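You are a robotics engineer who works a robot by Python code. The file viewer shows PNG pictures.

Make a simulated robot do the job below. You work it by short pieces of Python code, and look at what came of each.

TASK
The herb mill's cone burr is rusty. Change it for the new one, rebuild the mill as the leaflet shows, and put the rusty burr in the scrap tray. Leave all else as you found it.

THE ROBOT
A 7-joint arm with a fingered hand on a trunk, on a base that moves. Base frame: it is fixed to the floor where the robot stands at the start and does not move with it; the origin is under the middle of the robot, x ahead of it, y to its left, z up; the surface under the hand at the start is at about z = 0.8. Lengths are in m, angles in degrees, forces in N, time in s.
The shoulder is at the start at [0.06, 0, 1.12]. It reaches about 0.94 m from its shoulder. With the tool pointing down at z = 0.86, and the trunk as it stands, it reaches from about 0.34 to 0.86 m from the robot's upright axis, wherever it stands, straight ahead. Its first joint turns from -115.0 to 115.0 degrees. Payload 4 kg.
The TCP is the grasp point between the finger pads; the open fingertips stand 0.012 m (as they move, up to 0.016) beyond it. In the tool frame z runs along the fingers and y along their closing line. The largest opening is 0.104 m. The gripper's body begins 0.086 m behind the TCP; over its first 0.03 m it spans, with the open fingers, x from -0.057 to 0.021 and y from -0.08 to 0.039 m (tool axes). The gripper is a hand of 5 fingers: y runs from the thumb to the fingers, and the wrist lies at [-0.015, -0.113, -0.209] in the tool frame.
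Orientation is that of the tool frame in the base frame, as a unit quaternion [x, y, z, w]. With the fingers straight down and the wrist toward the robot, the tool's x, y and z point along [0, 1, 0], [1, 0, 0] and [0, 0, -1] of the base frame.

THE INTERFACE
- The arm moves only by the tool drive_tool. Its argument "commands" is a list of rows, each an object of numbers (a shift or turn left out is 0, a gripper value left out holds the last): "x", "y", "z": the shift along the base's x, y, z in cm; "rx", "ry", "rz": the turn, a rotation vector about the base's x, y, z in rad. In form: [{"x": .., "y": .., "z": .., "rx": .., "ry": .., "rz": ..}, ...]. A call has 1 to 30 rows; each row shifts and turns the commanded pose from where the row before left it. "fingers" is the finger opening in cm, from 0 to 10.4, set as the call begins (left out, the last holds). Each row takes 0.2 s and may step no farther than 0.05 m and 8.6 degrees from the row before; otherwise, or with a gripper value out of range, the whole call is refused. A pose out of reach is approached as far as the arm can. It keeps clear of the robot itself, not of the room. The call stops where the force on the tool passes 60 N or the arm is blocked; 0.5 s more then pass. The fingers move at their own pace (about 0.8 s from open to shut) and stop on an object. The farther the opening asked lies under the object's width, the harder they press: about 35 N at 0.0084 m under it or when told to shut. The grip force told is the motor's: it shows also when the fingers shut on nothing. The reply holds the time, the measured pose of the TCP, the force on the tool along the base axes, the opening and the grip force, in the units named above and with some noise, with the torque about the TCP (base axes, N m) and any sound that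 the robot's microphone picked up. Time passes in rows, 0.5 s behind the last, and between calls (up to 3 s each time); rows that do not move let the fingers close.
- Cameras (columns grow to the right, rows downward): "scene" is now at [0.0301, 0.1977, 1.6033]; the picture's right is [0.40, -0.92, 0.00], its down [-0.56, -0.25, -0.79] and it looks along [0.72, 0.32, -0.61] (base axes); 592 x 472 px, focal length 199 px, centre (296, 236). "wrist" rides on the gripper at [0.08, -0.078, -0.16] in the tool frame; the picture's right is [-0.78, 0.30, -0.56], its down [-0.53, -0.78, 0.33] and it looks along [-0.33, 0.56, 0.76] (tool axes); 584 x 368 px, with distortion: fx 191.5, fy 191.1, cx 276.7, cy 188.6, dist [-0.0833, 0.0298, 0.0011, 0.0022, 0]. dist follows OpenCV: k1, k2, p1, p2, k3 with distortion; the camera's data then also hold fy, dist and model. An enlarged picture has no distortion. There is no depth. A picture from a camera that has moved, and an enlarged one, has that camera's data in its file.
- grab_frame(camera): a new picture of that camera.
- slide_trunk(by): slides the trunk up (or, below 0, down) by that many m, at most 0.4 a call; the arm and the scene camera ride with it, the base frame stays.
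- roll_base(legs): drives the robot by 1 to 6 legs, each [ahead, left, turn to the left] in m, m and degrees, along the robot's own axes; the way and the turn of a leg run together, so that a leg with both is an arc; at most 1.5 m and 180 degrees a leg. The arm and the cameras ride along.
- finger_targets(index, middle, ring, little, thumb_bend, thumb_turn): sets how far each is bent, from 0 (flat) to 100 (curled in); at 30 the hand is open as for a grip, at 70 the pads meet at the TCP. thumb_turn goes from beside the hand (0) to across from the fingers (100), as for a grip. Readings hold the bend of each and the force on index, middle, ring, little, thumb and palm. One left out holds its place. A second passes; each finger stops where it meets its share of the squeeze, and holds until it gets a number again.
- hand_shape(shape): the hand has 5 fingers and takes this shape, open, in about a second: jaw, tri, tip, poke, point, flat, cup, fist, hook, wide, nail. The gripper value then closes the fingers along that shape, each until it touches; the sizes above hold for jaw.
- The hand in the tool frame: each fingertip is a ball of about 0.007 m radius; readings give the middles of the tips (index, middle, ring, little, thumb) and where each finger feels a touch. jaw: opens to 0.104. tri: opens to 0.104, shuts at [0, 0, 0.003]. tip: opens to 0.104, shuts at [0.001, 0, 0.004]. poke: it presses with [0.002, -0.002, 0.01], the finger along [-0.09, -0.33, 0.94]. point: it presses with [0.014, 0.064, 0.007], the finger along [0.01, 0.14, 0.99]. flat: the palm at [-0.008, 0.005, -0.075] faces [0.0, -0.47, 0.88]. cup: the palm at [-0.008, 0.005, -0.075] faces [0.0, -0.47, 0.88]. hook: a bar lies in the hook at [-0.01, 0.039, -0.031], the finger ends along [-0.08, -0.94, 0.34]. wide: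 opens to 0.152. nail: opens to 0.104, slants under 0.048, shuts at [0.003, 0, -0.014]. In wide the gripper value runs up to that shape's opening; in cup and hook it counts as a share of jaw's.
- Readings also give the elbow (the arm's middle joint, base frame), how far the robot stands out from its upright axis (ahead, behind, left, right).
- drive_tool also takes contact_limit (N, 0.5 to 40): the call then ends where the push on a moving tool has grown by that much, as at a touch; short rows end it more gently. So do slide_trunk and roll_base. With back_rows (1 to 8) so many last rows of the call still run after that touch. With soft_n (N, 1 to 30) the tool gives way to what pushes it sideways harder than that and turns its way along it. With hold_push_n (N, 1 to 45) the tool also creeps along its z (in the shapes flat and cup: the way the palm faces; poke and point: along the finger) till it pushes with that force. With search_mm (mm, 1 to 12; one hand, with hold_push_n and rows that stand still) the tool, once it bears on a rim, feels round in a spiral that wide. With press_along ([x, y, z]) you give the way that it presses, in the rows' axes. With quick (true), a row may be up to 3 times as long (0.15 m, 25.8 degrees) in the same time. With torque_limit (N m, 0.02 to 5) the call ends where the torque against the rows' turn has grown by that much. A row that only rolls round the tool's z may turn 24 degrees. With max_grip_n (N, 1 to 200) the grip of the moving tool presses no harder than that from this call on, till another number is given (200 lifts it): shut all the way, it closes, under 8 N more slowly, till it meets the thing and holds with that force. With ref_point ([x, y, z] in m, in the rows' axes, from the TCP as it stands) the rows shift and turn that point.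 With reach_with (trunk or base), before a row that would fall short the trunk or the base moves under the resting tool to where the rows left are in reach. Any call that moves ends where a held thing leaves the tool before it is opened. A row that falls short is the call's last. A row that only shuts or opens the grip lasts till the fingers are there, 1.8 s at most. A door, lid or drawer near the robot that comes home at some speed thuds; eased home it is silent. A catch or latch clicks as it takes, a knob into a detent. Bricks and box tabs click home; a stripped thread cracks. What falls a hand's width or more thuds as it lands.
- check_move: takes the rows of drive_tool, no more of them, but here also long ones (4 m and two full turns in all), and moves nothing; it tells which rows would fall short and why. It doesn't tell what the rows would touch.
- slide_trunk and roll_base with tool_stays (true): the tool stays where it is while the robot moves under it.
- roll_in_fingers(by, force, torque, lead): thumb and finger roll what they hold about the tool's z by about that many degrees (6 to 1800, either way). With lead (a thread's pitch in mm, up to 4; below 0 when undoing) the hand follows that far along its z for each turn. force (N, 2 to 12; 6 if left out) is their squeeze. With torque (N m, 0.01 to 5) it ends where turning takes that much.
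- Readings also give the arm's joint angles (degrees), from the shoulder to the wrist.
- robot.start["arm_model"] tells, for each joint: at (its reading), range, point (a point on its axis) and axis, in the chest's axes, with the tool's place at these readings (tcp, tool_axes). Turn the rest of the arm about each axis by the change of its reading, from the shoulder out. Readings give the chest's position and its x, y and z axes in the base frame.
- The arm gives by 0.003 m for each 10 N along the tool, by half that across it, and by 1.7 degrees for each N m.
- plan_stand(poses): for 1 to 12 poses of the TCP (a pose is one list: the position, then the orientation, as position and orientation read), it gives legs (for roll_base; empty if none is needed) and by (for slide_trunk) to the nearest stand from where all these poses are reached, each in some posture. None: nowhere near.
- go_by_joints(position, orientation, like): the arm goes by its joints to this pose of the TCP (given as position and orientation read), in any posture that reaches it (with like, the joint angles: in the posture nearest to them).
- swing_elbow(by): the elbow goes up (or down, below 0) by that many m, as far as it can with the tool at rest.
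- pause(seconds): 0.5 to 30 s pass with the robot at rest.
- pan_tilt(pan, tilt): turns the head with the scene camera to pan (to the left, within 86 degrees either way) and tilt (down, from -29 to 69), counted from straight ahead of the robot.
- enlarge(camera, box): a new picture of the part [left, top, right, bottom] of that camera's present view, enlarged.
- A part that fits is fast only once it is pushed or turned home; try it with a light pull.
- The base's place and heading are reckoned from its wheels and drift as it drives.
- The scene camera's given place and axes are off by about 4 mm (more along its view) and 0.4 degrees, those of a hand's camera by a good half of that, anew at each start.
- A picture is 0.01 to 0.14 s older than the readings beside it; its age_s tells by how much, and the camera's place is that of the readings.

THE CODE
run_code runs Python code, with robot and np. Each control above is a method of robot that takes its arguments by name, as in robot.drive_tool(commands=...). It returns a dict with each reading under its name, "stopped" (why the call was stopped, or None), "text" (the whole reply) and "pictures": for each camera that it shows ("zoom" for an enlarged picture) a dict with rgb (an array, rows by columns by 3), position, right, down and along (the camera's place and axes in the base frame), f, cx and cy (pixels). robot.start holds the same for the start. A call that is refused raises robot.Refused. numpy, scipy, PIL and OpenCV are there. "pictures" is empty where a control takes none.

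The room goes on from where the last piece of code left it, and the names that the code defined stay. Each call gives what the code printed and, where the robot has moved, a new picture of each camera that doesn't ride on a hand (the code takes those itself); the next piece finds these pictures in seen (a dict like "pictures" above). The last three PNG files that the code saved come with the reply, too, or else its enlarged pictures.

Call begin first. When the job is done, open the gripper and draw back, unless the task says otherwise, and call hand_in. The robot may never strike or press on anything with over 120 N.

Request:
begin()

```text
The code runs in /workdir/runs/start0.
clock: 0.0
position: [0.48, 0.0035, 1.0436]
orientation: [0.708, 0.706, -0.002, 0.001]
force: [0.4, -0.7, 0.2]
torque: [0.01, 0.02, -0.01]
finger_gap: 0.1036
grasp_force: 0.0
shape: jaw
bend: [30.0, 30.0, 30.0, 30.0, 30.0, 97.0]
finger forces: [0.0, 0.1, 0.0, 0.0, 0.0, 0.0]
fingertips: [[0.0058, 0.0574, 0.0018], [-0.0109, 0.0591, 0.004], [-0.0285, 0.0583, -0.0003], [-0.0438, 0.0569, -0.0179], [0.0001, -0.0595, 0.0026]]
joint angles: [29.2, 4.1, 26.7, 124.2, 0.7, 14.9, -3.7]
elbow: [0.08, -0.0116, 1.469]
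trunk travel left (down, up): [-0.7, 0.29]
robot x, y, heading: [0.0007, -0.0011, -0.0]
stands out: [0.555, 0.276, 0.283, 0.276]
chest position: [0.0077, 0.0079, 1.1214]
chest axes: [[1.0, 0.0, -0.0061], [0.0, 1.0, -0.0059], [0.0061, 0.0059, 1.0]]
head pan, tilt: [23.8, 37.3]
at 0 s; pictures: scene
```

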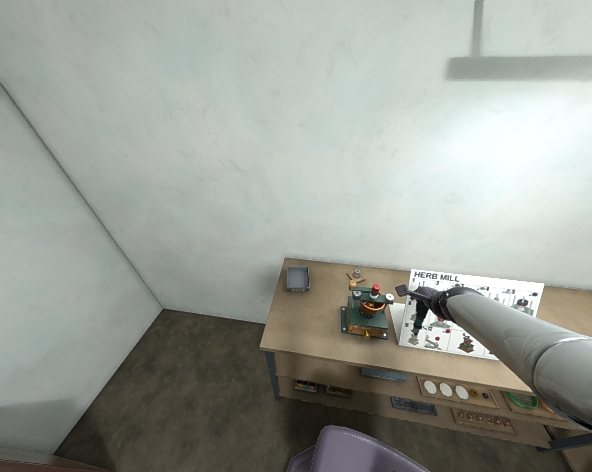

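```python
print(robot.start.keys())
print(robot.start['arm_model'])
r=robot.enlarge(camera='scene', box=[270,240,420,360])
r=robot.enlarge(camera='scene', box=[390,255,550,375])
r=robot.grab_frame(camera='wrist')
from PIL import Image
print({k:v for k,v in r['pictures']['wrist'].items() if k!='rgb'})
```

```text
dict_keys(['stopped', 'text', 'clock', 'position', 'orientation', 'force', 'torque', 'finger_gap', 'grasp_force', 'shape', 'bend', 'finger forces', 'fingertips', 'joint angles', 'elbow', 'trunk travel left (down, up)', 'robot x, y, heading', 'stands out', 'chest position', 'chest axes', 'head pan, tilt', 'pictures', 'arm_model'])
{'at': [29.23, 4.05, 26.71, 124.15, 0.74, 14.93, -3.71], 'range': [[-112.0, 112.0], [-18.0, 155.0], [-147.0, 147.0], [2.0, 152.0], [-164.0, 164.0], [-115.0, 115.0], [-172.0, 172.0]], 'point': [[0.0538, -0.006, -0.1003], [0.0532, -0.0066, -0.0003], [0.059, -0.0108, 0.1044], [0.0727, -0.0207, 0.3489], [0.1616, -0.0221, 0.2808], [0.3506, -0.0251, 0.1362], [0.3934, -0.0247, 0.0808]], 'axis': [[0.0061, 0.0059, -1.0], [0.4882, 0.8727, 0.0081], [0.0556, -0.0404, 0.9976], [0.0446, 0.9983, 0.0379], [0.7942, -0.0124, -0.6075], [0.0525, 0.9975, 0.0482], [0.6115, 0.006, -0.7912]], 'slides': [False, False, False, False, False, False, False], 'tcp': [0.4667, -0.0084, -0.0715], 'tool_axes': [[0.0013, 1.0, 0.0086], [0.9999, -0.0014, 0.0121], [0.0122, 0.0086, -0.9999]]}
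{'position': array([0.4007, 0.0858, 1.2037]), 'right': array([ 0.2947, -0.7746,  0.5595]), 'down': array([-0.7777, -0.5347, -0.3308]), 'along': array([ 0.5553, -0.3377, -0.76  ]), 'f': 191.5, 'cx': 276.7, 'cy': 188.6, 'fy': 191.1, 'dist': array([-0.0833,  0.0298,  0.0011,  0.0022,  0.    ]), 'model': 'radial', 'age_s': 0.045}
at 0 s; pictures: 002_zoom.png, 003_zoom.png
```

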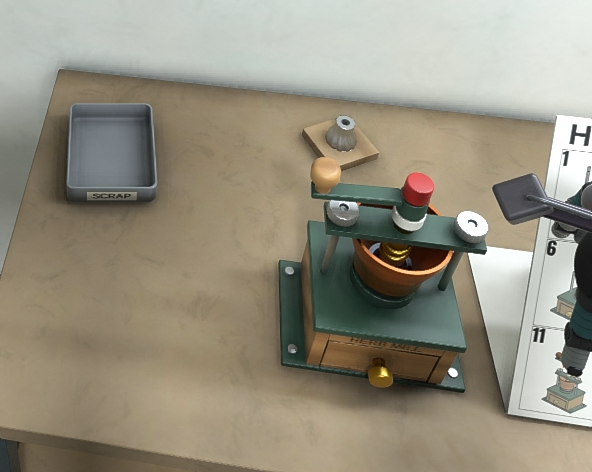

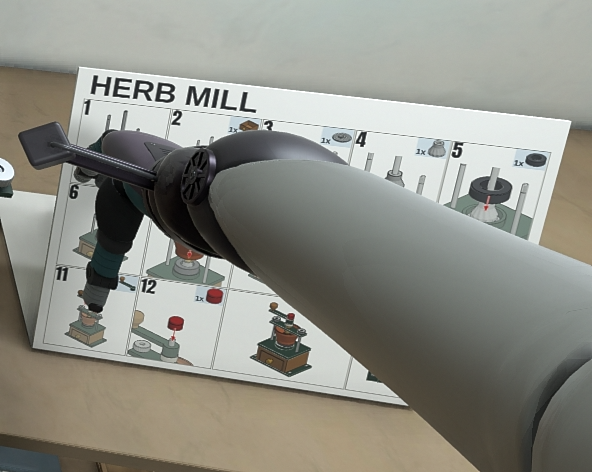

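```python
import os, cv2
print(os.getcwd(), os.listdir('.'))
def save(pic,name,scale=1):
    im=Image.fromarray(np.asarray(pic['rgb']).astype('uint8'))
    if scale!=1: im=im.resize((int(im.width*scale),int(im.height*scale)),Image.LANCZOS)
    im.save(name)
save(r['pictures']['wrist'],'w.png',2)
```

```text
/workdir/runs/start0 ['now.json', '.link', '.new', '.mark', '.shown', 'printed.txt', 'pics']
at 0 s; pictures: w.png
```

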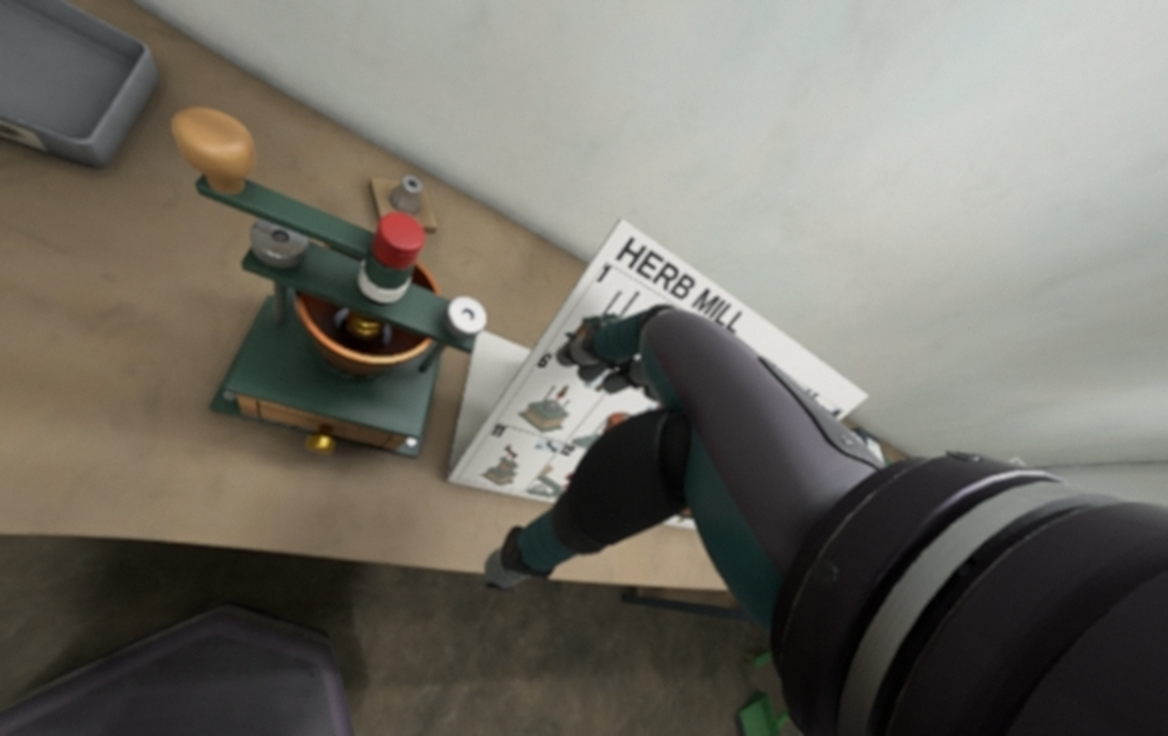

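```python
from scipy.spatial.transform import Rotation as Rot
import time
S={'r':robot.start}
def upd(r):
    if 'position' in r: S['r']=r
    return r
def pos(): return np.array(S['r']['position'])
def ori(): return Rot.from_quat(S['r']['orientation'])
def brief(r):
    print('stop:',r.get('stopped'),'pos',r.get('position'),'q',r.get('orientation'),'F',r.get('force'),'T',r.get('torque'),'gap',r.get('finger_gap'),'gf',r.get('grasp_force'),'ff',r.get('finger forces'))
def rows_to(p,R=None,step=0.04,astep=7.5,p0=None,R0=None):
    p0=pos() if p0 is None else p0; R0=ori() if R0 is None else R0
    d=np.array(p)-p0
    rv=np.zeros(3) if R is None else (R*R0.inv()).as_rotvec()
    n=int(max(1,np.ceil(np.linalg.norm(d)/step),np.ceil(np.degrees(np.linalg.norm(rv))/astep)))
    return [dict(x=d[0]*100/n,y=d[1]*100/n,z=d[2]*100/n,rx=rv[0]/n,ry=rv[1]/n,rz=rv[2]/n) for i in range(n)]
def move(p,R=None,step=0.04,astep=7.5,quiet=False,**kw):
    rows=rows_to(p,R,step,astep)
    for i in range(0,len(rows),30):
        r=upd(robot.drive_tool(commands=rows[i:i+30],**kw))
        if r['stopped']: break
    if not quiet: brief(r)
    return r
Rdown=Rot.from_matrix(np.array([[0,1,0],[1,0,0],[0,0,-1]]).T)
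def Rz(d): return Rot.from_euler('z',d,degrees=True)
print(robot.check_move(commands=rows_to([0.42,0,1.2])+rows_to([0.25,-0.42,1.2],Rz(-55)*Rdown,p0=np.array([0.42,0,1.2])))['text'])
r=move([0.42,0,1.2])
r=move([0.25,-0.42,1.2],Rz(-55)*Rdown)
print(r['text'])
```

```text
every row is in reach
fingertips at the last pose, as now bent (base frame): [[0.286, -0.466, 1.198], [0.272, -0.476, 1.197], [0.258, -0.486, 1.201], [0.245, -0.493, 1.22], [0.213, -0.374, 1.199]]
stop: None pos [0.4177, -0.0021, 1.2006] q [0.705, 0.709, 0.002, 0.001] F [-0.2, 0.2, 0.2] T [0.02, 0.0, 0.0] gap 0.1036 gf 0.0 ff [0.1, 0.1, 0.0, 0.0, 0.1, 0.0]
stop: None pos [0.2486, -0.4204, 1.2016] q [0.955, 0.297, 0.0, 0.0] F [0.4, 0.8, 0.7] T [-0.02, 0.0, 0.02] gap 0.1036 gf 0.1 ff [0.0, 0.0, 0.0, 0.0, 0.0, 0.0]
clock: 8.1
position: [0.2486, -0.4204, 1.2016]
orientation: [0.955, 0.297, 0.0, 0.0]
force: [0.4, 0.8, 0.7]
torque: [-0.02, 0.0, 0.02]
finger_gap: 0.1036
grasp_force: 0.1
shape: jaw
bend: [30.0, 30.0, 30.0, 30.0, 30.0, 97.0]
finger forces: [0.0, 0.0, 0.0, 0.0, 0.0, 0.0]
fingertips: [[0.0058, 0.0574, 0.0018], [-0.0109, 0.0591, 0.004], [-0.0285, 0.0583, -0.0003], [-0.0438, 0.0569, -0.0179], [0.0001, -0.0595, 0.0026]]
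joint angles: [113.0, 83.7, 138.5, 97.6, -101.4, 108.2, 34.4]
elbow: [-0.0784, -0.3208, 1.1584]
joints allow a turn about the tool's z of: [130.0, -110.0]
trunk travel left (down, up): [-0.7, 0.29]
robot x, y, heading: [0.0007, -0.0011, -0.0]
stands out: [0.297, 0.276, 0.281, 0.502]
chest position: [0.0063, 0.0051, 1.1182]
chest axes: [[1.0, 0.0, -0.0053], [0.0, 1.0, -0.0044], [0.0053, 0.0044, 1.0]]
head pan, tilt: [23.8, 37.3]
at 8 s; pictures: scene
```

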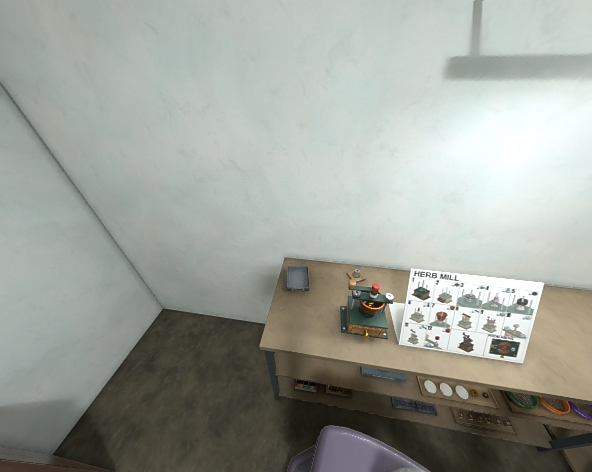

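```python
def zoom(box,name,cam='scene',scale=2):
    r=robot.enlarge(camera=cam,box=list(box))
    p=r['pictures']['zoom']
    save(p,name,scale)
    return p
z1=zoom([395,260,550,375],'a.png')
z2=zoom([402,275,480,337],'b.png')
z3=zoom([468,280,546,342],'c.png')
```

```text
at 8 s; pictures: a.png, b.png, c.png
```

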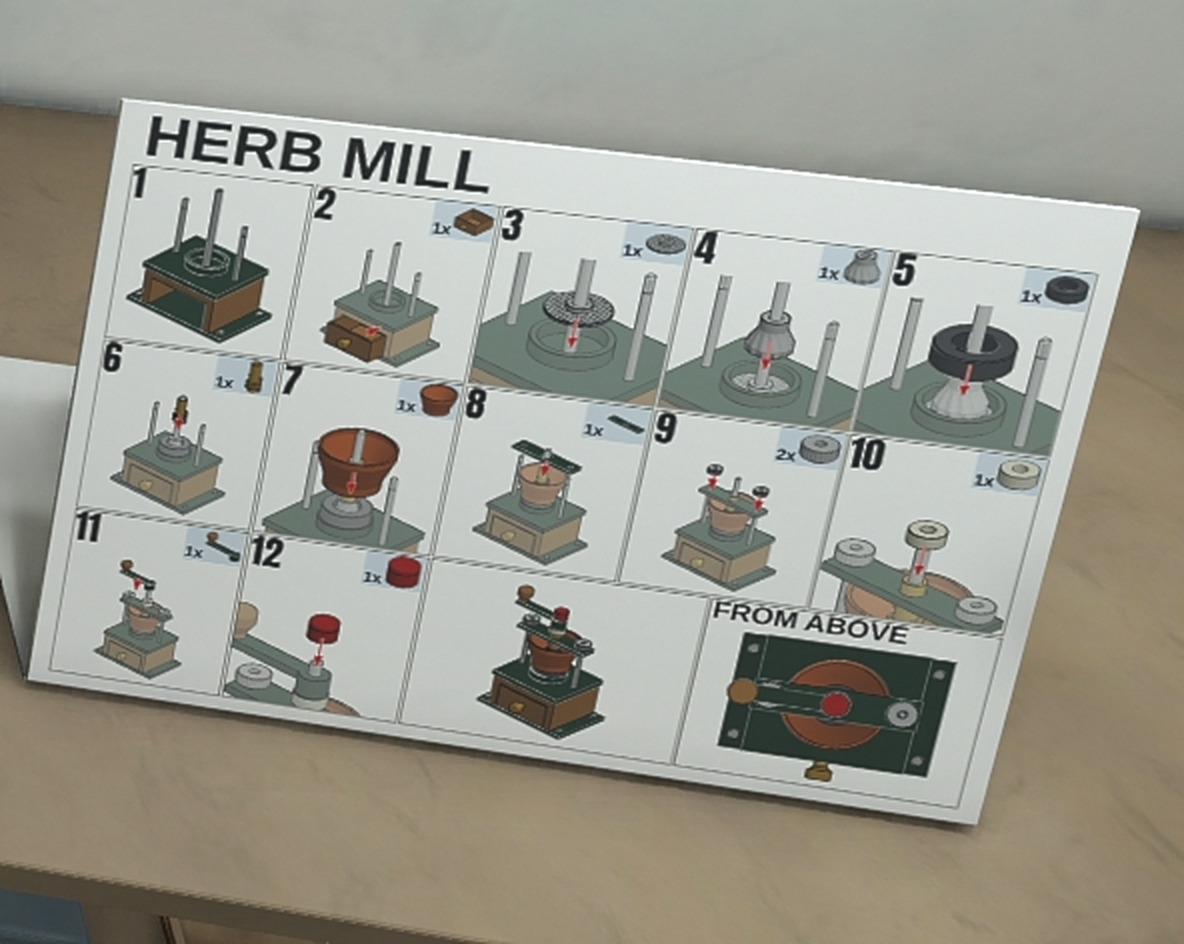

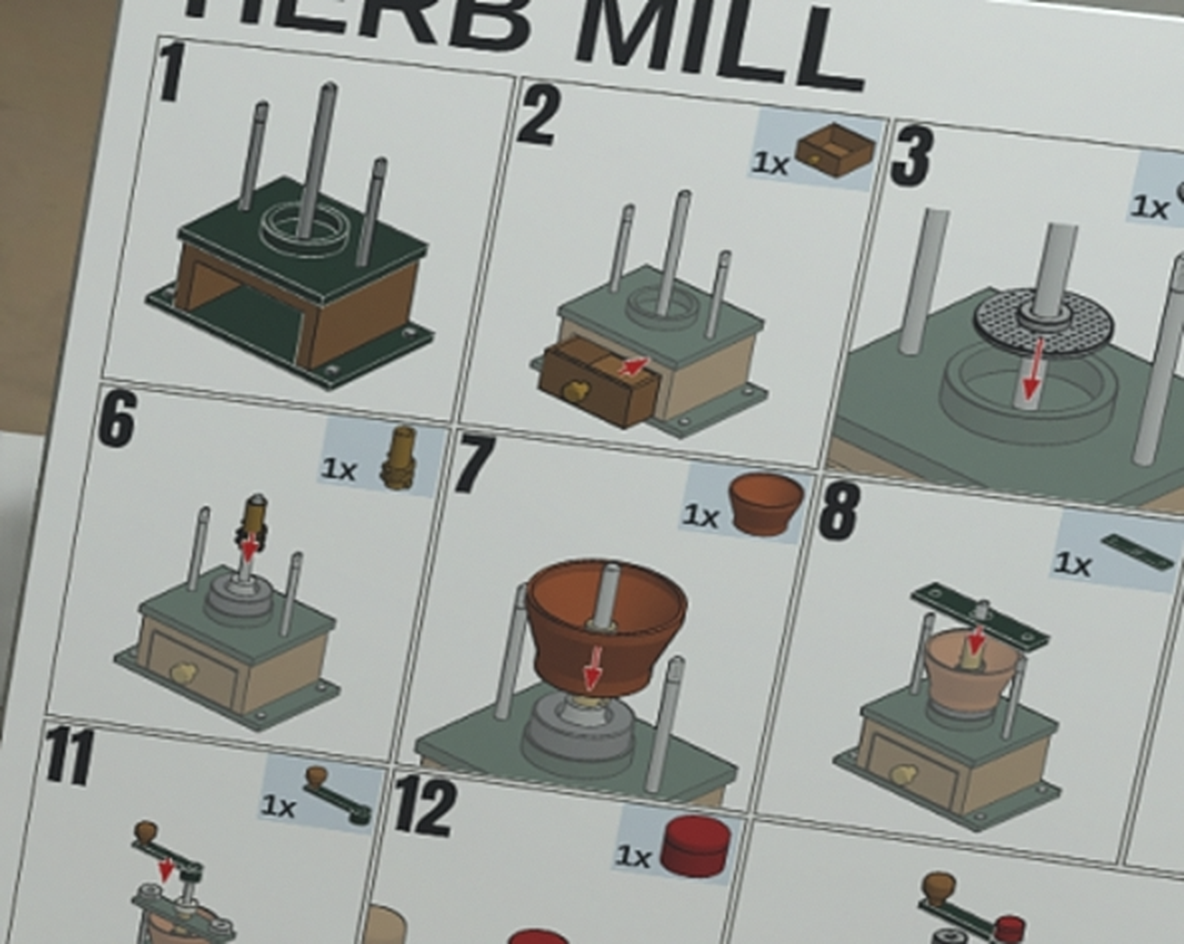

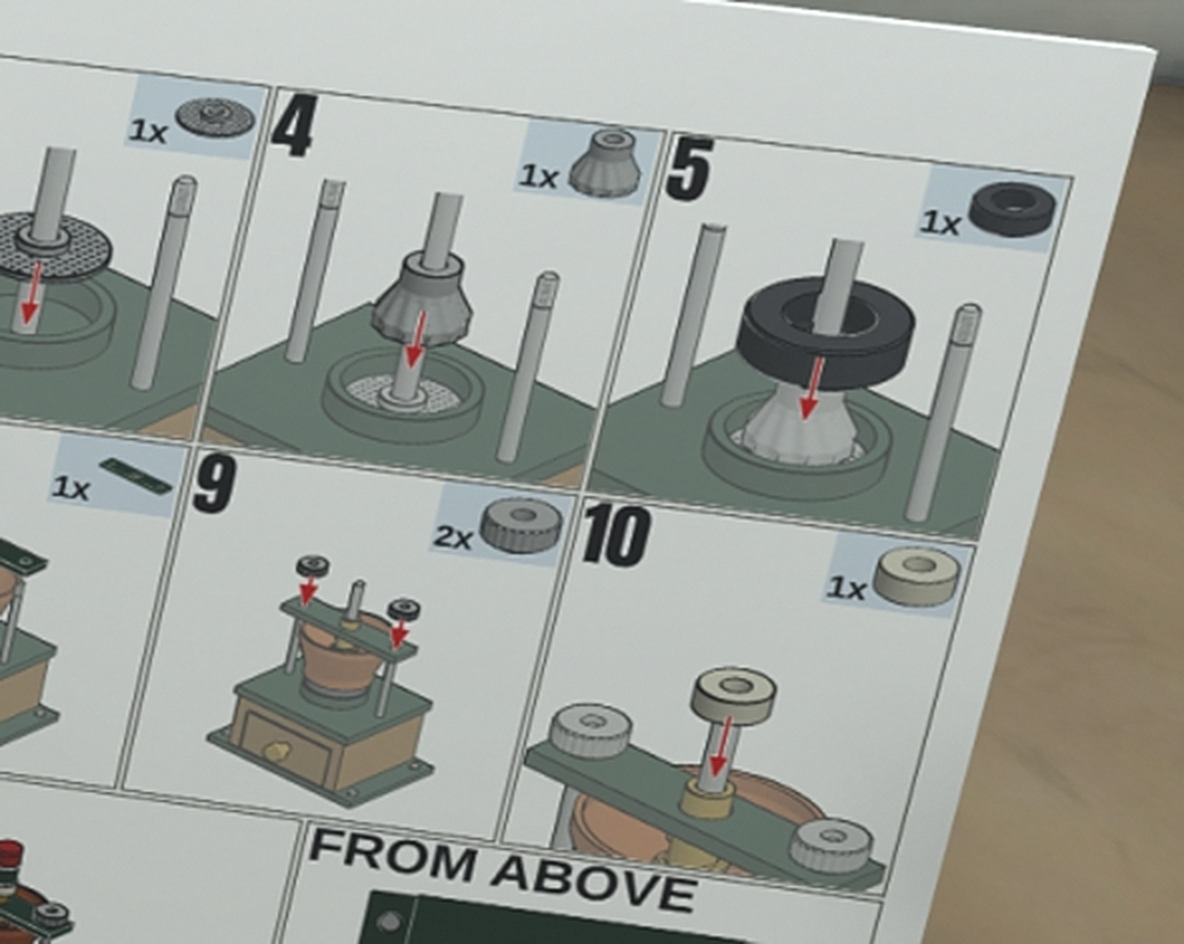

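```python
z1=zoom([400,318,460,366],'a.png')
z2=zoom([455,322,530,372],'b.png')
z3=zoom([325,262,415,342],'c.png')
```

```text
at 8 s; pictures: a.png, b.png, c.png
```

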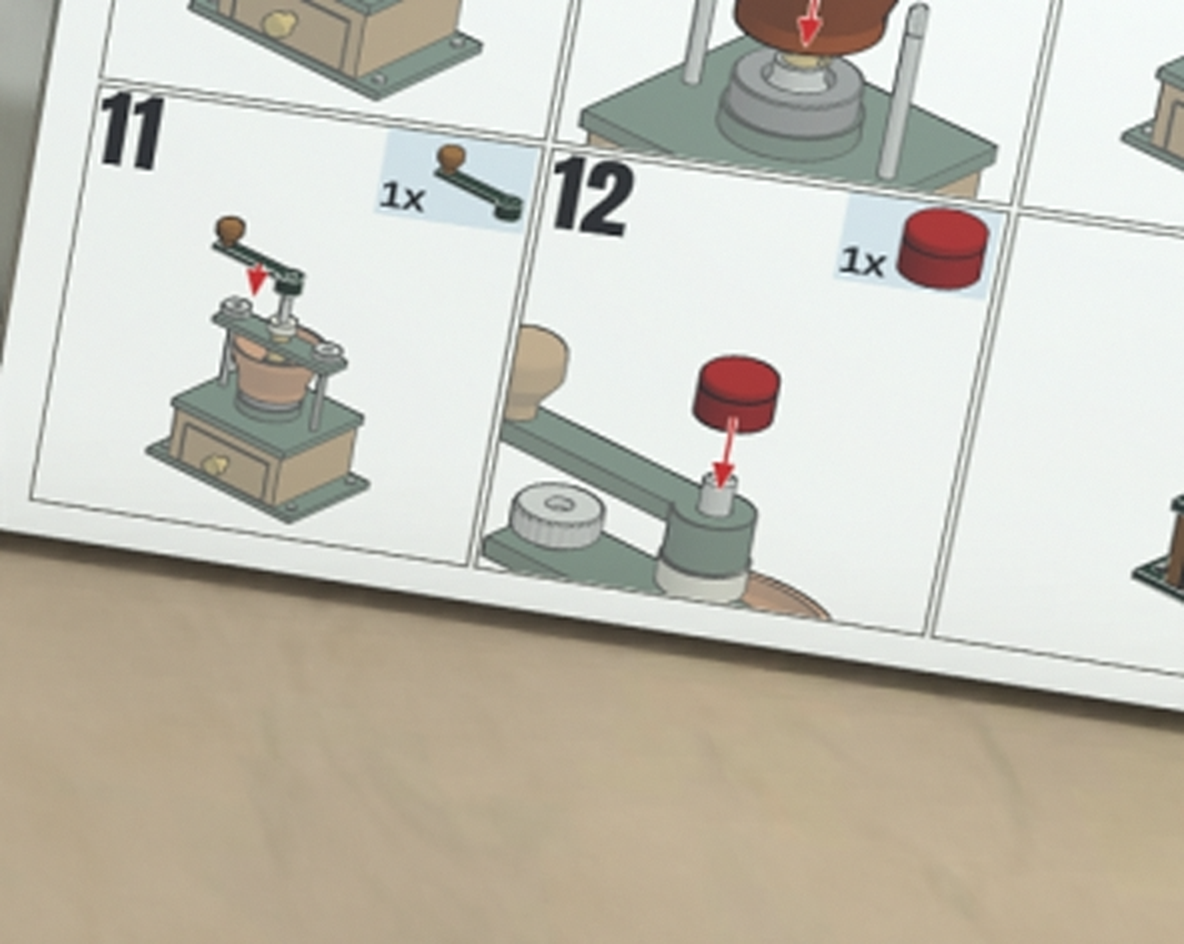

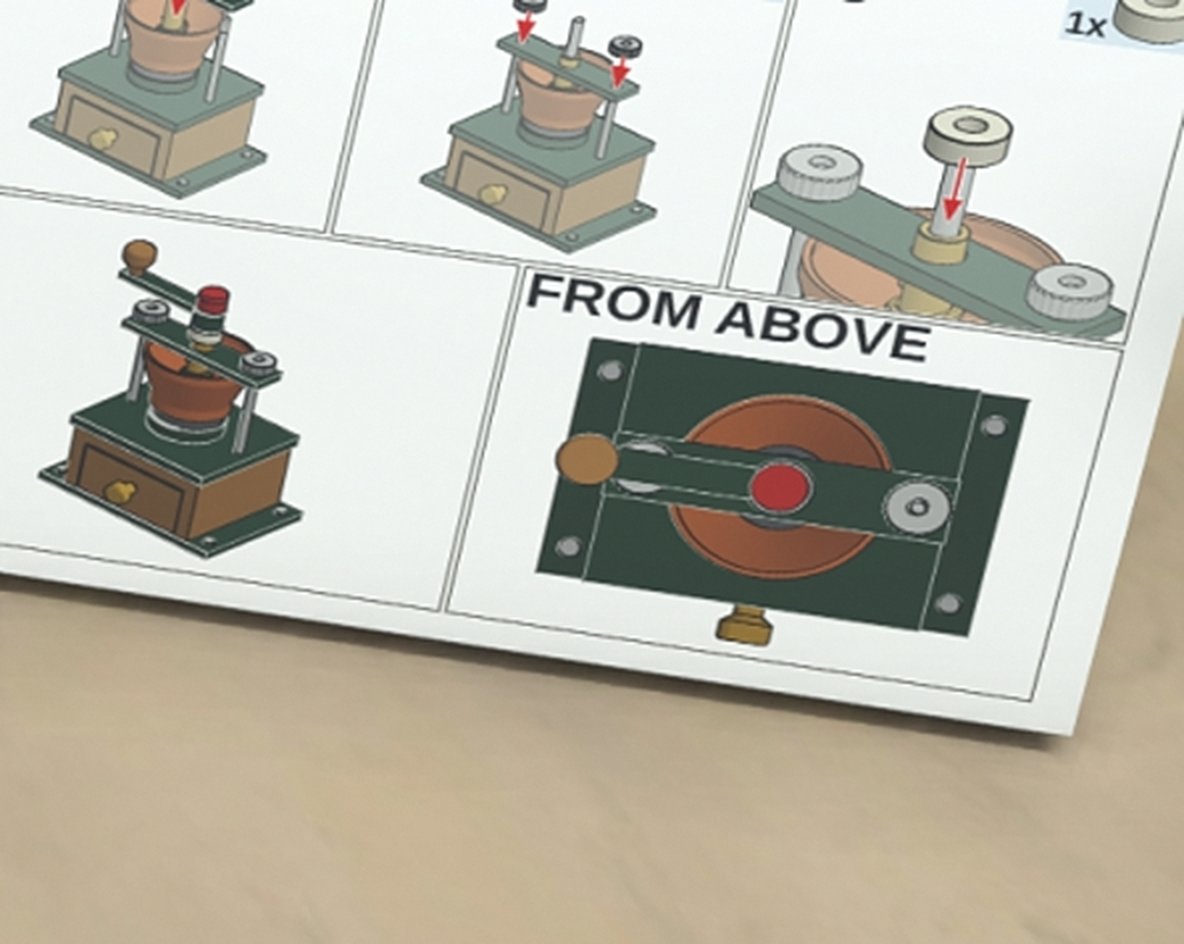

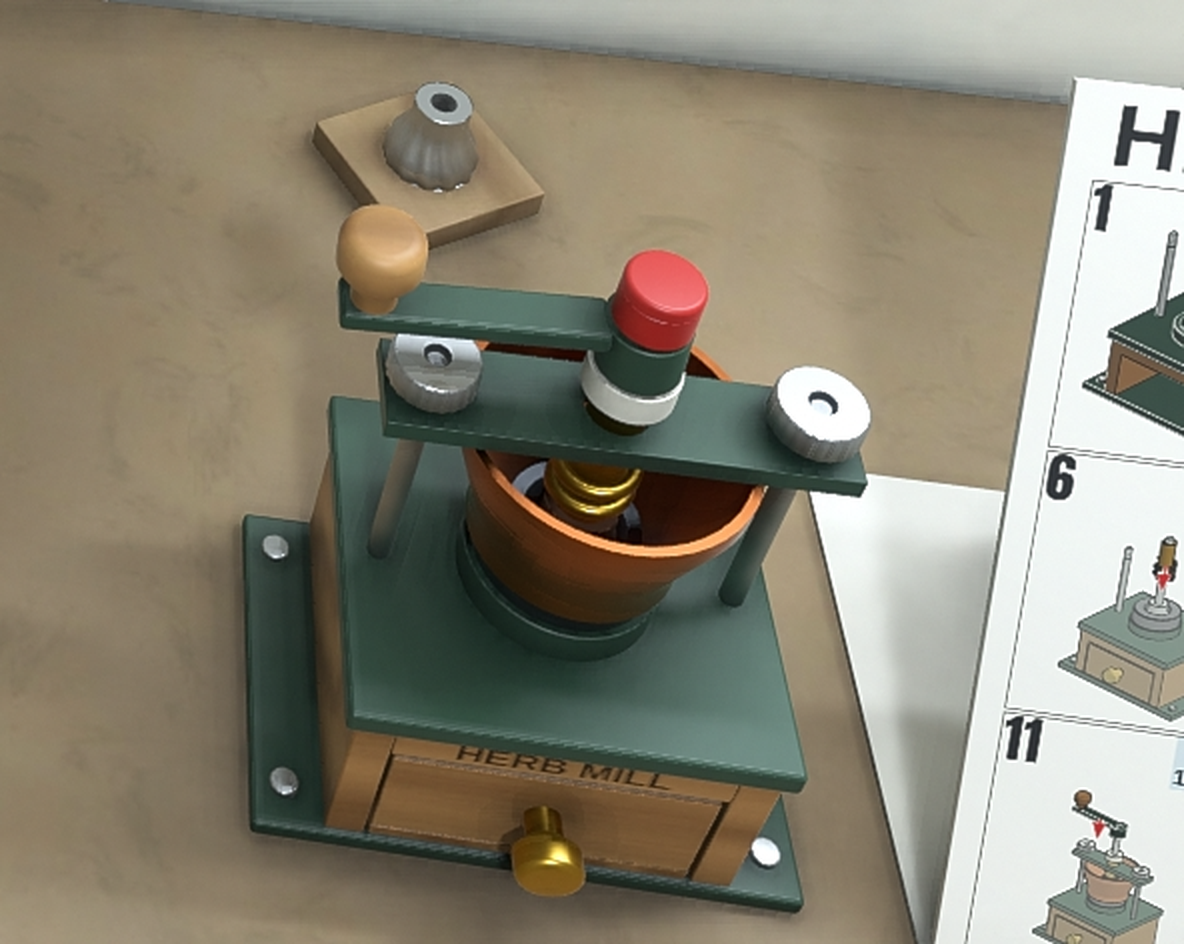

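```python
def ray(p,u,v,scale=1):
    u=(u+0.5)/scale-0.5 if scale!=1 else u; v=(v+0.5)/scale-0.5 if scale!=1 else v
    x=(u-p['cx'])/p['f']; y=(v-p['cy'])/p.get('fy',p['f'])
    if p.get('dist') is not None and np.any(p['dist']):
        K=np.array([[p['f'],0,p['cx']],[0,p.get('fy',p['f']),p['cy']],[0,0,1]])
        x,y=cv2.undistortPoints(np.array([[[u,v]]],float),K,np.array(p['dist'],float))[0,0]
    d=np.array(p['right'])*x+np.array(p['down'])*y+np.array(p['along'])
    return np.array(p['position']),d/np.linalg.norm(d)
def onz(p,u,v,z,scale=2):
    o,d=ray(p,u,v,scale); return o+d*(z-o[2])/d[2]
def tri(obs):
    A=np.zeros((3,3));b=np.zeros(3);R=[]
    for p,u,v,s in obs:
        o,d=ray(p,u,v,s);M=np.eye(3)-np.outer(d,d);A+=M;b+=M@o;R.append((o,M))
    X=np.linalg.solve(A,b)
    return X,[round(float(np.linalg.norm(M@(X-o))),4) for o,M in R]
def proj(p,X,scale=2):
    d=np.array(X)-np.array(p['position'])
    x,y,z=d@np.array(p['right']),d@np.array(p['down']),d@np.array(p['along'])
    x/=z;y/=z
    if p.get('dist') is not None and np.any(p['dist']):
        k1,k2,p1,p2,k3=p['dist'];r2=x*x+y*y;g=1+k1*r2+k2*r2*r2+k3*r2**3
        x,y=x*g+2*p1*x*y+p2*(r2+2*x*x), y*g+p1*(r2+2*y*y)+2*p2*x*y
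    return np.array([(p['f']*x+p['cx']+.5)*scale-.5,(p.get('fy',p['f'])*y+p['cy']+.5)*scale-.5])
np.set_printoptions(precision=4,suppress=True)
print({k:v for k,v in z3.items() if k!='rgb'})
w0=r0=None
sc=seen['scene']
for n,(u,v) in dict(tblFL=(260,348),tblBL=(286,258),tblFR=(530,391),trayFL=(287,291),trayBR=(309,267),leafL=(399,345),leafR=(527,364)).items():
    print(n,onz(sc,u,v,0.8,1))
for n,(u,v) in dict(baseFL=(252,830),baseFR=(800,908),baseBL=(245,520),pad=(430,170)).items():
    print(n,onz(z3,u,v,0.802))
zm0=z3
W0=dict(position=np.array([0.4007, 0.0858, 1.2037]),right=np.array([ 0.2947, -0.7746,  0.5595]),down=np.array([-0.7777, -0.5347, -0.3308]),along=np.array([ 0.5553, -0.3377, -0.76  ]),f=191.5,cx=276.7,cy=188.6,fy=191.1,dist=np.array([-0.0833,  0.0298,  0.0011,  0.0022,  0.    ]))
for n,a,b in [('cap',(665,283),(401,231)),('nutR',(822,402),(467,314)),('nutL',(438,354),(279,238)),('burr',(444,102),(411,184)),('knob',(382,245),(213,140)),('drawerknob',(548,865),(319,443)),('boltFR',(765,852),(411,442)),('topFR',(803,778),(418,433))]:
    print(n,tri([(z3,*a,2),(W0,*b,2)]))
```

```text
{'position': array([0.0289, 0.1952, 1.6013]), 'right': array([ 0.4033, -0.9151,  0.0019]), 'down': array([-0.5587, -0.2479, -0.7914]), 'along': array([ 0.7247,  0.3182, -0.6112]), 'f': 1172.6, 'cx': -140.6, 'cy': -153.4, 'age_s': 0.051}
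tblFL [0.284 0.456 0.8  ]
tblBL [0.7656 0.5813 0.8   ]
tblFR [ 0.528  -0.4274  0.8   ]
trayFL [0.5614 0.4761 0.8   ]
trayBR [0.7532 0.4348 0.8   ]
leafL [ 0.5102 -0.029   0.8   ]
leafR [ 0.626  -0.4532  0.8   ]
baseFL [0.4675 0.1873 0.802 ]
baseFR [0.5157 0.0135 0.802 ]
baseBL [0.5844 0.2183 0.802 ]
pad [0.7889 0.1854 0.802 ]
cap (array([0.5296, 0.119 , 1.0565]), [0.0015, 0.0015])
nutR (array([0.5225, 0.0717, 1.0394]), [0.0003, 0.0003])
nutL (array([0.5208, 0.1718, 1.0058]), [0.0015, 0.0015])
burr (array([0.7628, 0.188 , 0.8661]), [0.0035, 0.0035])
knob (array([0.5168, 0.1959, 1.0492]), [0.0017, 0.0017])
drawerknob (array([0.4689, 0.1014, 0.8511]), [0.0027, 0.0027])
boltFR (array([0.5126, 0.0344, 0.8316]), [0.0025, 0.0025])
topFR (array([0.5026, 0.04  , 0.8941]), [0.0038, 0.0038])
at 8 s; pictures: none, as the robot has not moved
```

```python
def grab(cam='wrist'):
    r=robot.grab_frame(camera=cam); return r['pictures'][cam]
def zoom_at(X,half,name=None,cam='wrist',scale=2,base=None):
    # enlarged picture centred on 3D point X; half = half width in native px
    b=grab(cam) if base is None else base
    u,v=proj(b,X,1)
    H,W=b['rgb'].shape[:2]
    hw=half; hh=half*H/W
    u=min(max(u,hw),W-hw); v=min(max(v,hh),H-hh)
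    r=robot.enlarge(camera=cam,box=[int(round(u-hw)),int(round(v-hh)),int(round(u+hw)),int(round(v+hh))])
    p=r['pictures']['zoom']
    if name: save(p,name,scale)
    return p
R15=Rz(15.4)*Rdown
r=move([0.42,-0.1,1.2],Rz(-10)*Rdown)
r=move([0.47,0.10,1.16],R15)
print(r['joint angles'],r['elbow'])
robot.pause(seconds=0.5)
wA=grab(); save(wA,'a.png',2)
zA=zoom_at([0.53,0.12,1.0],100,'b.png',base=wA)
print({k:v for k,v in zA.items() if k!='rgb'},zA['rgb'].shape)
```

```text
stop: None pos [0.422, -0.0979, 1.1995] q [0.766, 0.643, -0.001, -0.001] F [1.2, 1.0, 0.8] T [0.01, -0.02, 0.04] gap 0.1036 gf 0.2 ff [0.1, 0.0, 0.0, 0.0, 0.0, 0.1]
stop: None pos [0.4716, 0.0997, 1.1599] q [0.604, 0.797, 0.0, 0.0] F [0.6, 0.4, 0.5] T [0.01, -0.01, 0.02] gap 0.1036 gf 0.1 ff [0.1, 0.1, 0.0, 0.0, 0.0, 0.0]
[58.2, 62.5, 121.6, 111.7, -80.0, 80.5, 49.6] [0.2228, -0.264, 1.2798]
{'position': array([0.3741, 0.1562, 1.3201]), 'right': array([ 0.4948, -0.6667,  0.5574]), 'down': array([-0.6012, -0.7258, -0.3344]), 'along': array([ 0.6275, -0.1696, -0.7599]), 'f': 534.7, 'cx': 421.1, 'cy': 123.1, 'age_s': 0.047} (372, 584, 3)
at 13 s; pictures: scene, a.png, b.png
```

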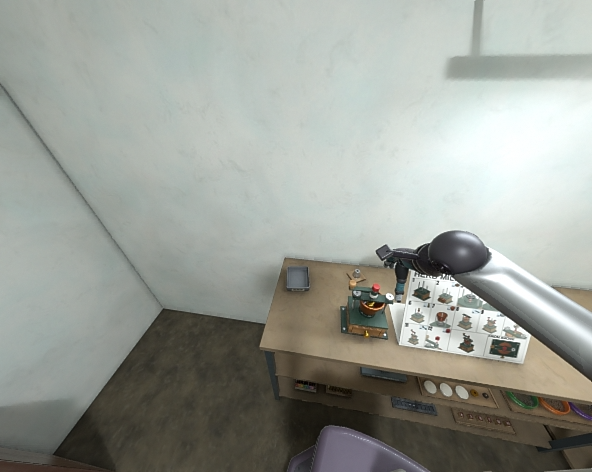

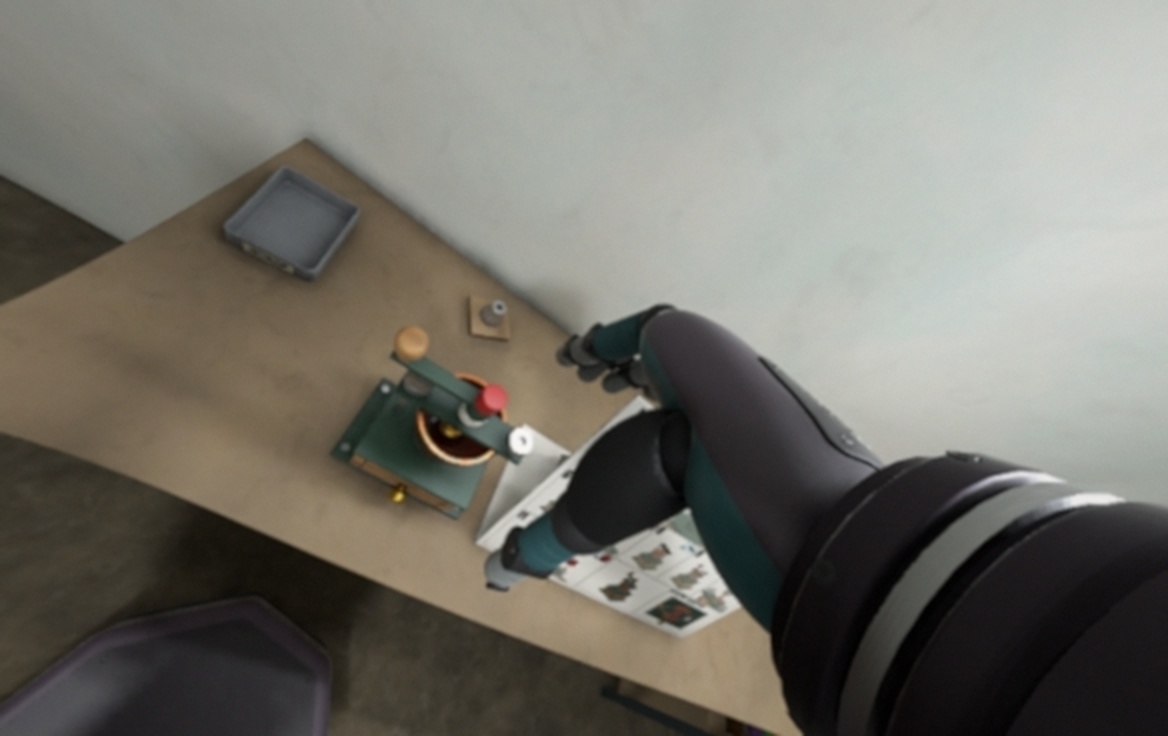

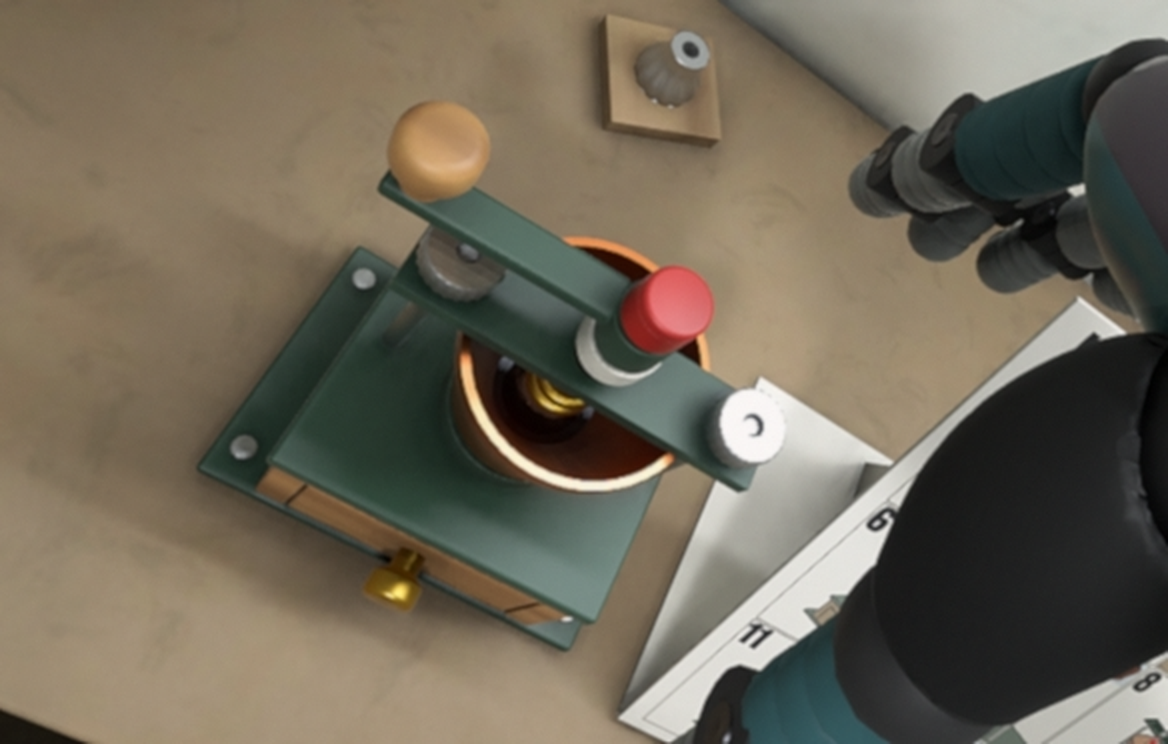

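```python
M0=np.array([0.53,0.12,0.97])
r=move([0.64,0.02,1.17],R15); robot.pause(seconds=0.5)
zB=zoom_at(M0,100,'a.png')
r=move([0.40,0.05,1.16],R15)
r=move([0.35,0.02,0.96],R15); robot.pause(seconds=0.5)
zC=zoom_at(M0-[0,0,0.02],110,'b.png')
r=move([0.36,0.10,1.16],R15)
r=move([0.42,0.24,1.14],Rz(-35)*Rdown); robot.pause(seconds=0.5)
zD=zoom_at(M0,100,'c.png')
```

```text
stop: None pos [0.6368, 0.0192, 1.1705] q [0.606, 0.795, -0.001, -0.001] F [0.4, -0.3, 0.6] T [0.0, 0.01, -0.03] gap 0.1036 gf 0.2 ff [0.1, 0.0, 0.0, 0.0, 0.1, 0.0]
stop: None pos [0.401, 0.0481, 1.1597] q [0.607, 0.795, 0.0, 0.001] F [0.0, 0.1, -0.1] T [0.02, -0.02, 0.0] gap 0.1036 gf 0.0 ff [0.0, 0.1, 0.1, 0.1, 0.1, 0.0]
stop: None pos [0.3486, 0.0216, 0.9599] q [0.606, 0.795, 0.0, 0.0] F [0.1, -0.8, 0.7] T [-0.03, 0.02, 0.02] gap 0.1036 gf 0.0 ff [0.0, 0.0, 0.1, 0.0, 0.0, 0.1]
stop: None pos [0.3593, 0.0998, 1.1571] q [0.606, 0.795, 0.0, 0.0] F [-0.5, 1.0, 0.4] T [0.03, 0.02, 0.01] gap 0.1036 gf 0.0 ff [0.0, 0.0, 0.0, 0.0, 0.1, 0.1]
stop: None pos [0.4223, 0.241, 1.1421] q [0.887, 0.461, -0.002, 0.0] F [0.2, 0.5, 1.4] T [0.01, 0.0, 0.06] gap 0.1036 gf 0.0 ff [0.0, 0.0, 0.1, 0.1, 0.0, 0.0]
at 23 s; pictures: scene, a.png, b.png, c.png
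```

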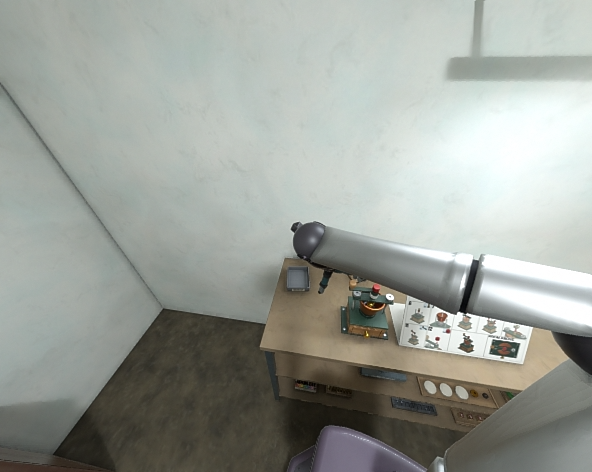

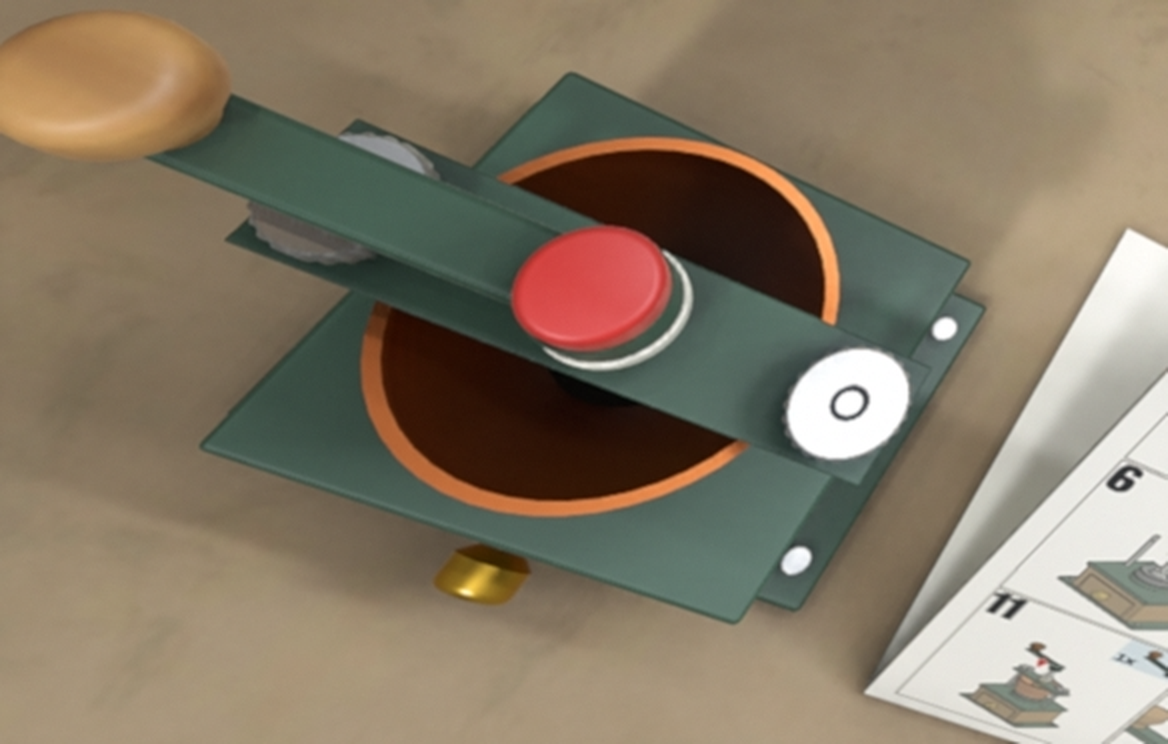

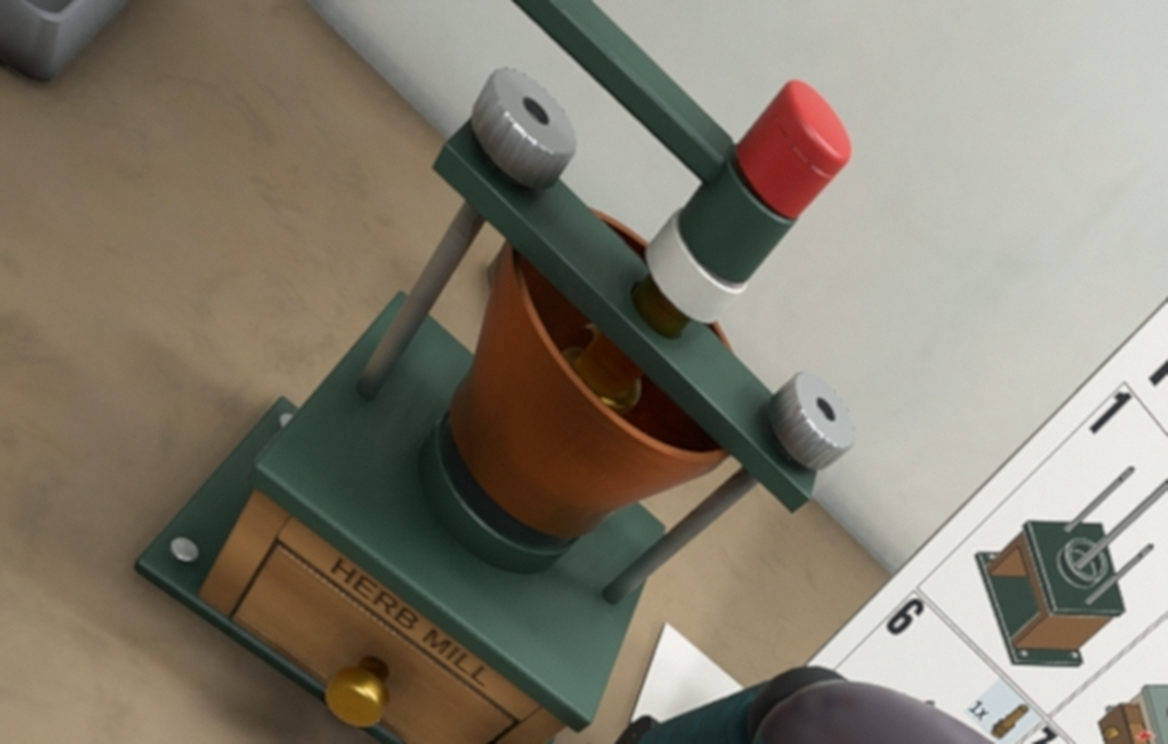

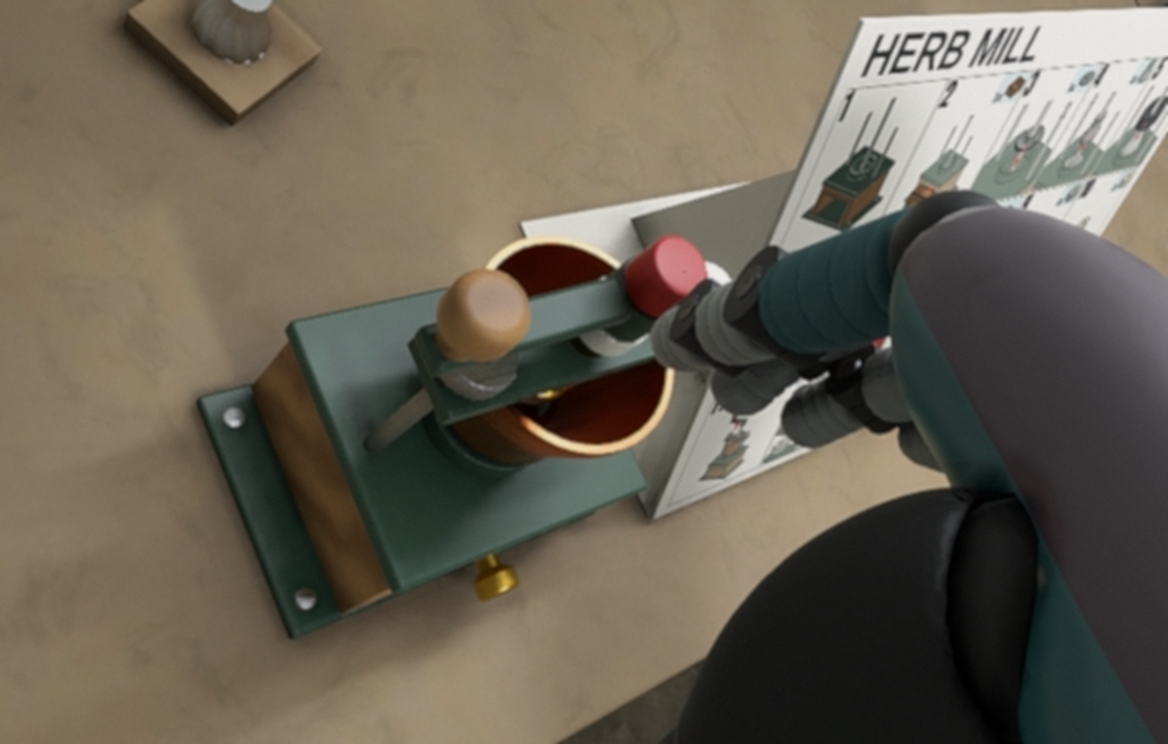

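```python
pts={
'cap':[(zA,677,301),(zB,588,286),(zC,822,122),(zD,676,263)],
'nutR':[(zA,753,425),(zB,849,403),(zC,826,408)],
'nutL':[(zA,467,251),(zC,536,110)],
'topFL':[(zA,268,459),(zB,202,445),(zC,256,464),(zD,397,586)],
'topFR':[(zA,594,618),(zB,737,620),(zC,586,724),(zD,646,485)],
'topBL':[(zB,571,73),(zC,402,292),(zD,291,323)],
'topBR':[(zB,969,263),(zC,664,526)],
'boltFL':[(zA,243,447),(zC,184,549),(zD,305,598)],
'boltBL':[(zA,364,278),(zD,233,417)],
'baseFL':[(zA,198,466),(zC,136,563),(zD,291,636)],
'brFR':[(zA,746,484),(zB,860,483),(zC,810,497)],
'brFL':[(zA,392,282),(zB,226,238),(zC,446,147)],
'postL':[(zC,368,390),(zD,372,443),(zA,392,340)],
'leafFL':[(zA,620,717),(zB,866,691),(zD,653,518)],
}
P={}
for n,o in pts.items():
    X,e=tri([(p,u,v,2) for p,u,v in o]);P[n]=X;print(n,X,e)
print(tri([(zA,690,49,2),(zm0,444,102,2),(W0,411,184,2)]))
print('scene proj cap',proj(zm0,P['cap']),(665,283),'nutR',proj(zm0,P['nutR']),(822,402))
d=P['topFL']-P['topFR'];print(np.degrees(np.arctan2(-d[0],d[1])),np.linalg.norm(d))
d=P['nutL']-P['nutR'];print(np.degrees(np.arctan2(-d[0],d[1])),np.linalg.norm(d))
```

```text
cap [0.5451 0.1221 1.0375] [0.0007, 0.0008, 0.0014, 0.0009]
nutR [0.5596 0.0667 0.9909] [0.0001, 0.0005, 0.0005]
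nutL [0.5293 0.177  0.9912] [0.0004, 0.0004]
topFL [0.4692 0.1736 0.8828] [0.001, 0.0007, 0.0005, 0.0008]
topFR [0.5052 0.0396 0.8824] [0.0012, 0.0006, 0.0015, 0.0016]
topBL [0.5853 0.2039 0.8834] [0.001, 0.0004, 0.0007]
topBR [0.6213 0.0708 0.8827] [0.0, 0.0]
boltFL [0.4807 0.1868 0.8098] [0.0002, 0.0004, 0.0004]
boltBL [0.5678 0.2099 0.8114] [0.0001, 0.0001]
baseFL [0.4652 0.1931 0.8034] [0.0003, 0.0006, 0.0005]
brFR [0.549  0.0498 0.9751] [0.001, 0.0004, 0.0007]
brFL [0.5117 0.1865 0.9748] [0.0006, 0.0012, 0.0009]
postL [0.5302 0.1765 0.8852] [0.0001, 0.0004, 0.0004]
leafFL [ 0.5044 -0.0191  0.8071] [0.0002, 0.0006, 0.0007]
(array([0.7663, 0.1894, 0.863 ]), [0.0019, 0.0037, 0.0036])
scene proj cap [643.5149 286.8923] (665, 283) nutR [800.657  408.2389] (822, 402)
15.018421952902234 0.13870938675043232
15.359664661417954 0.11441387609407845
at 23 s; pictures: none, as the robot has not moved
```

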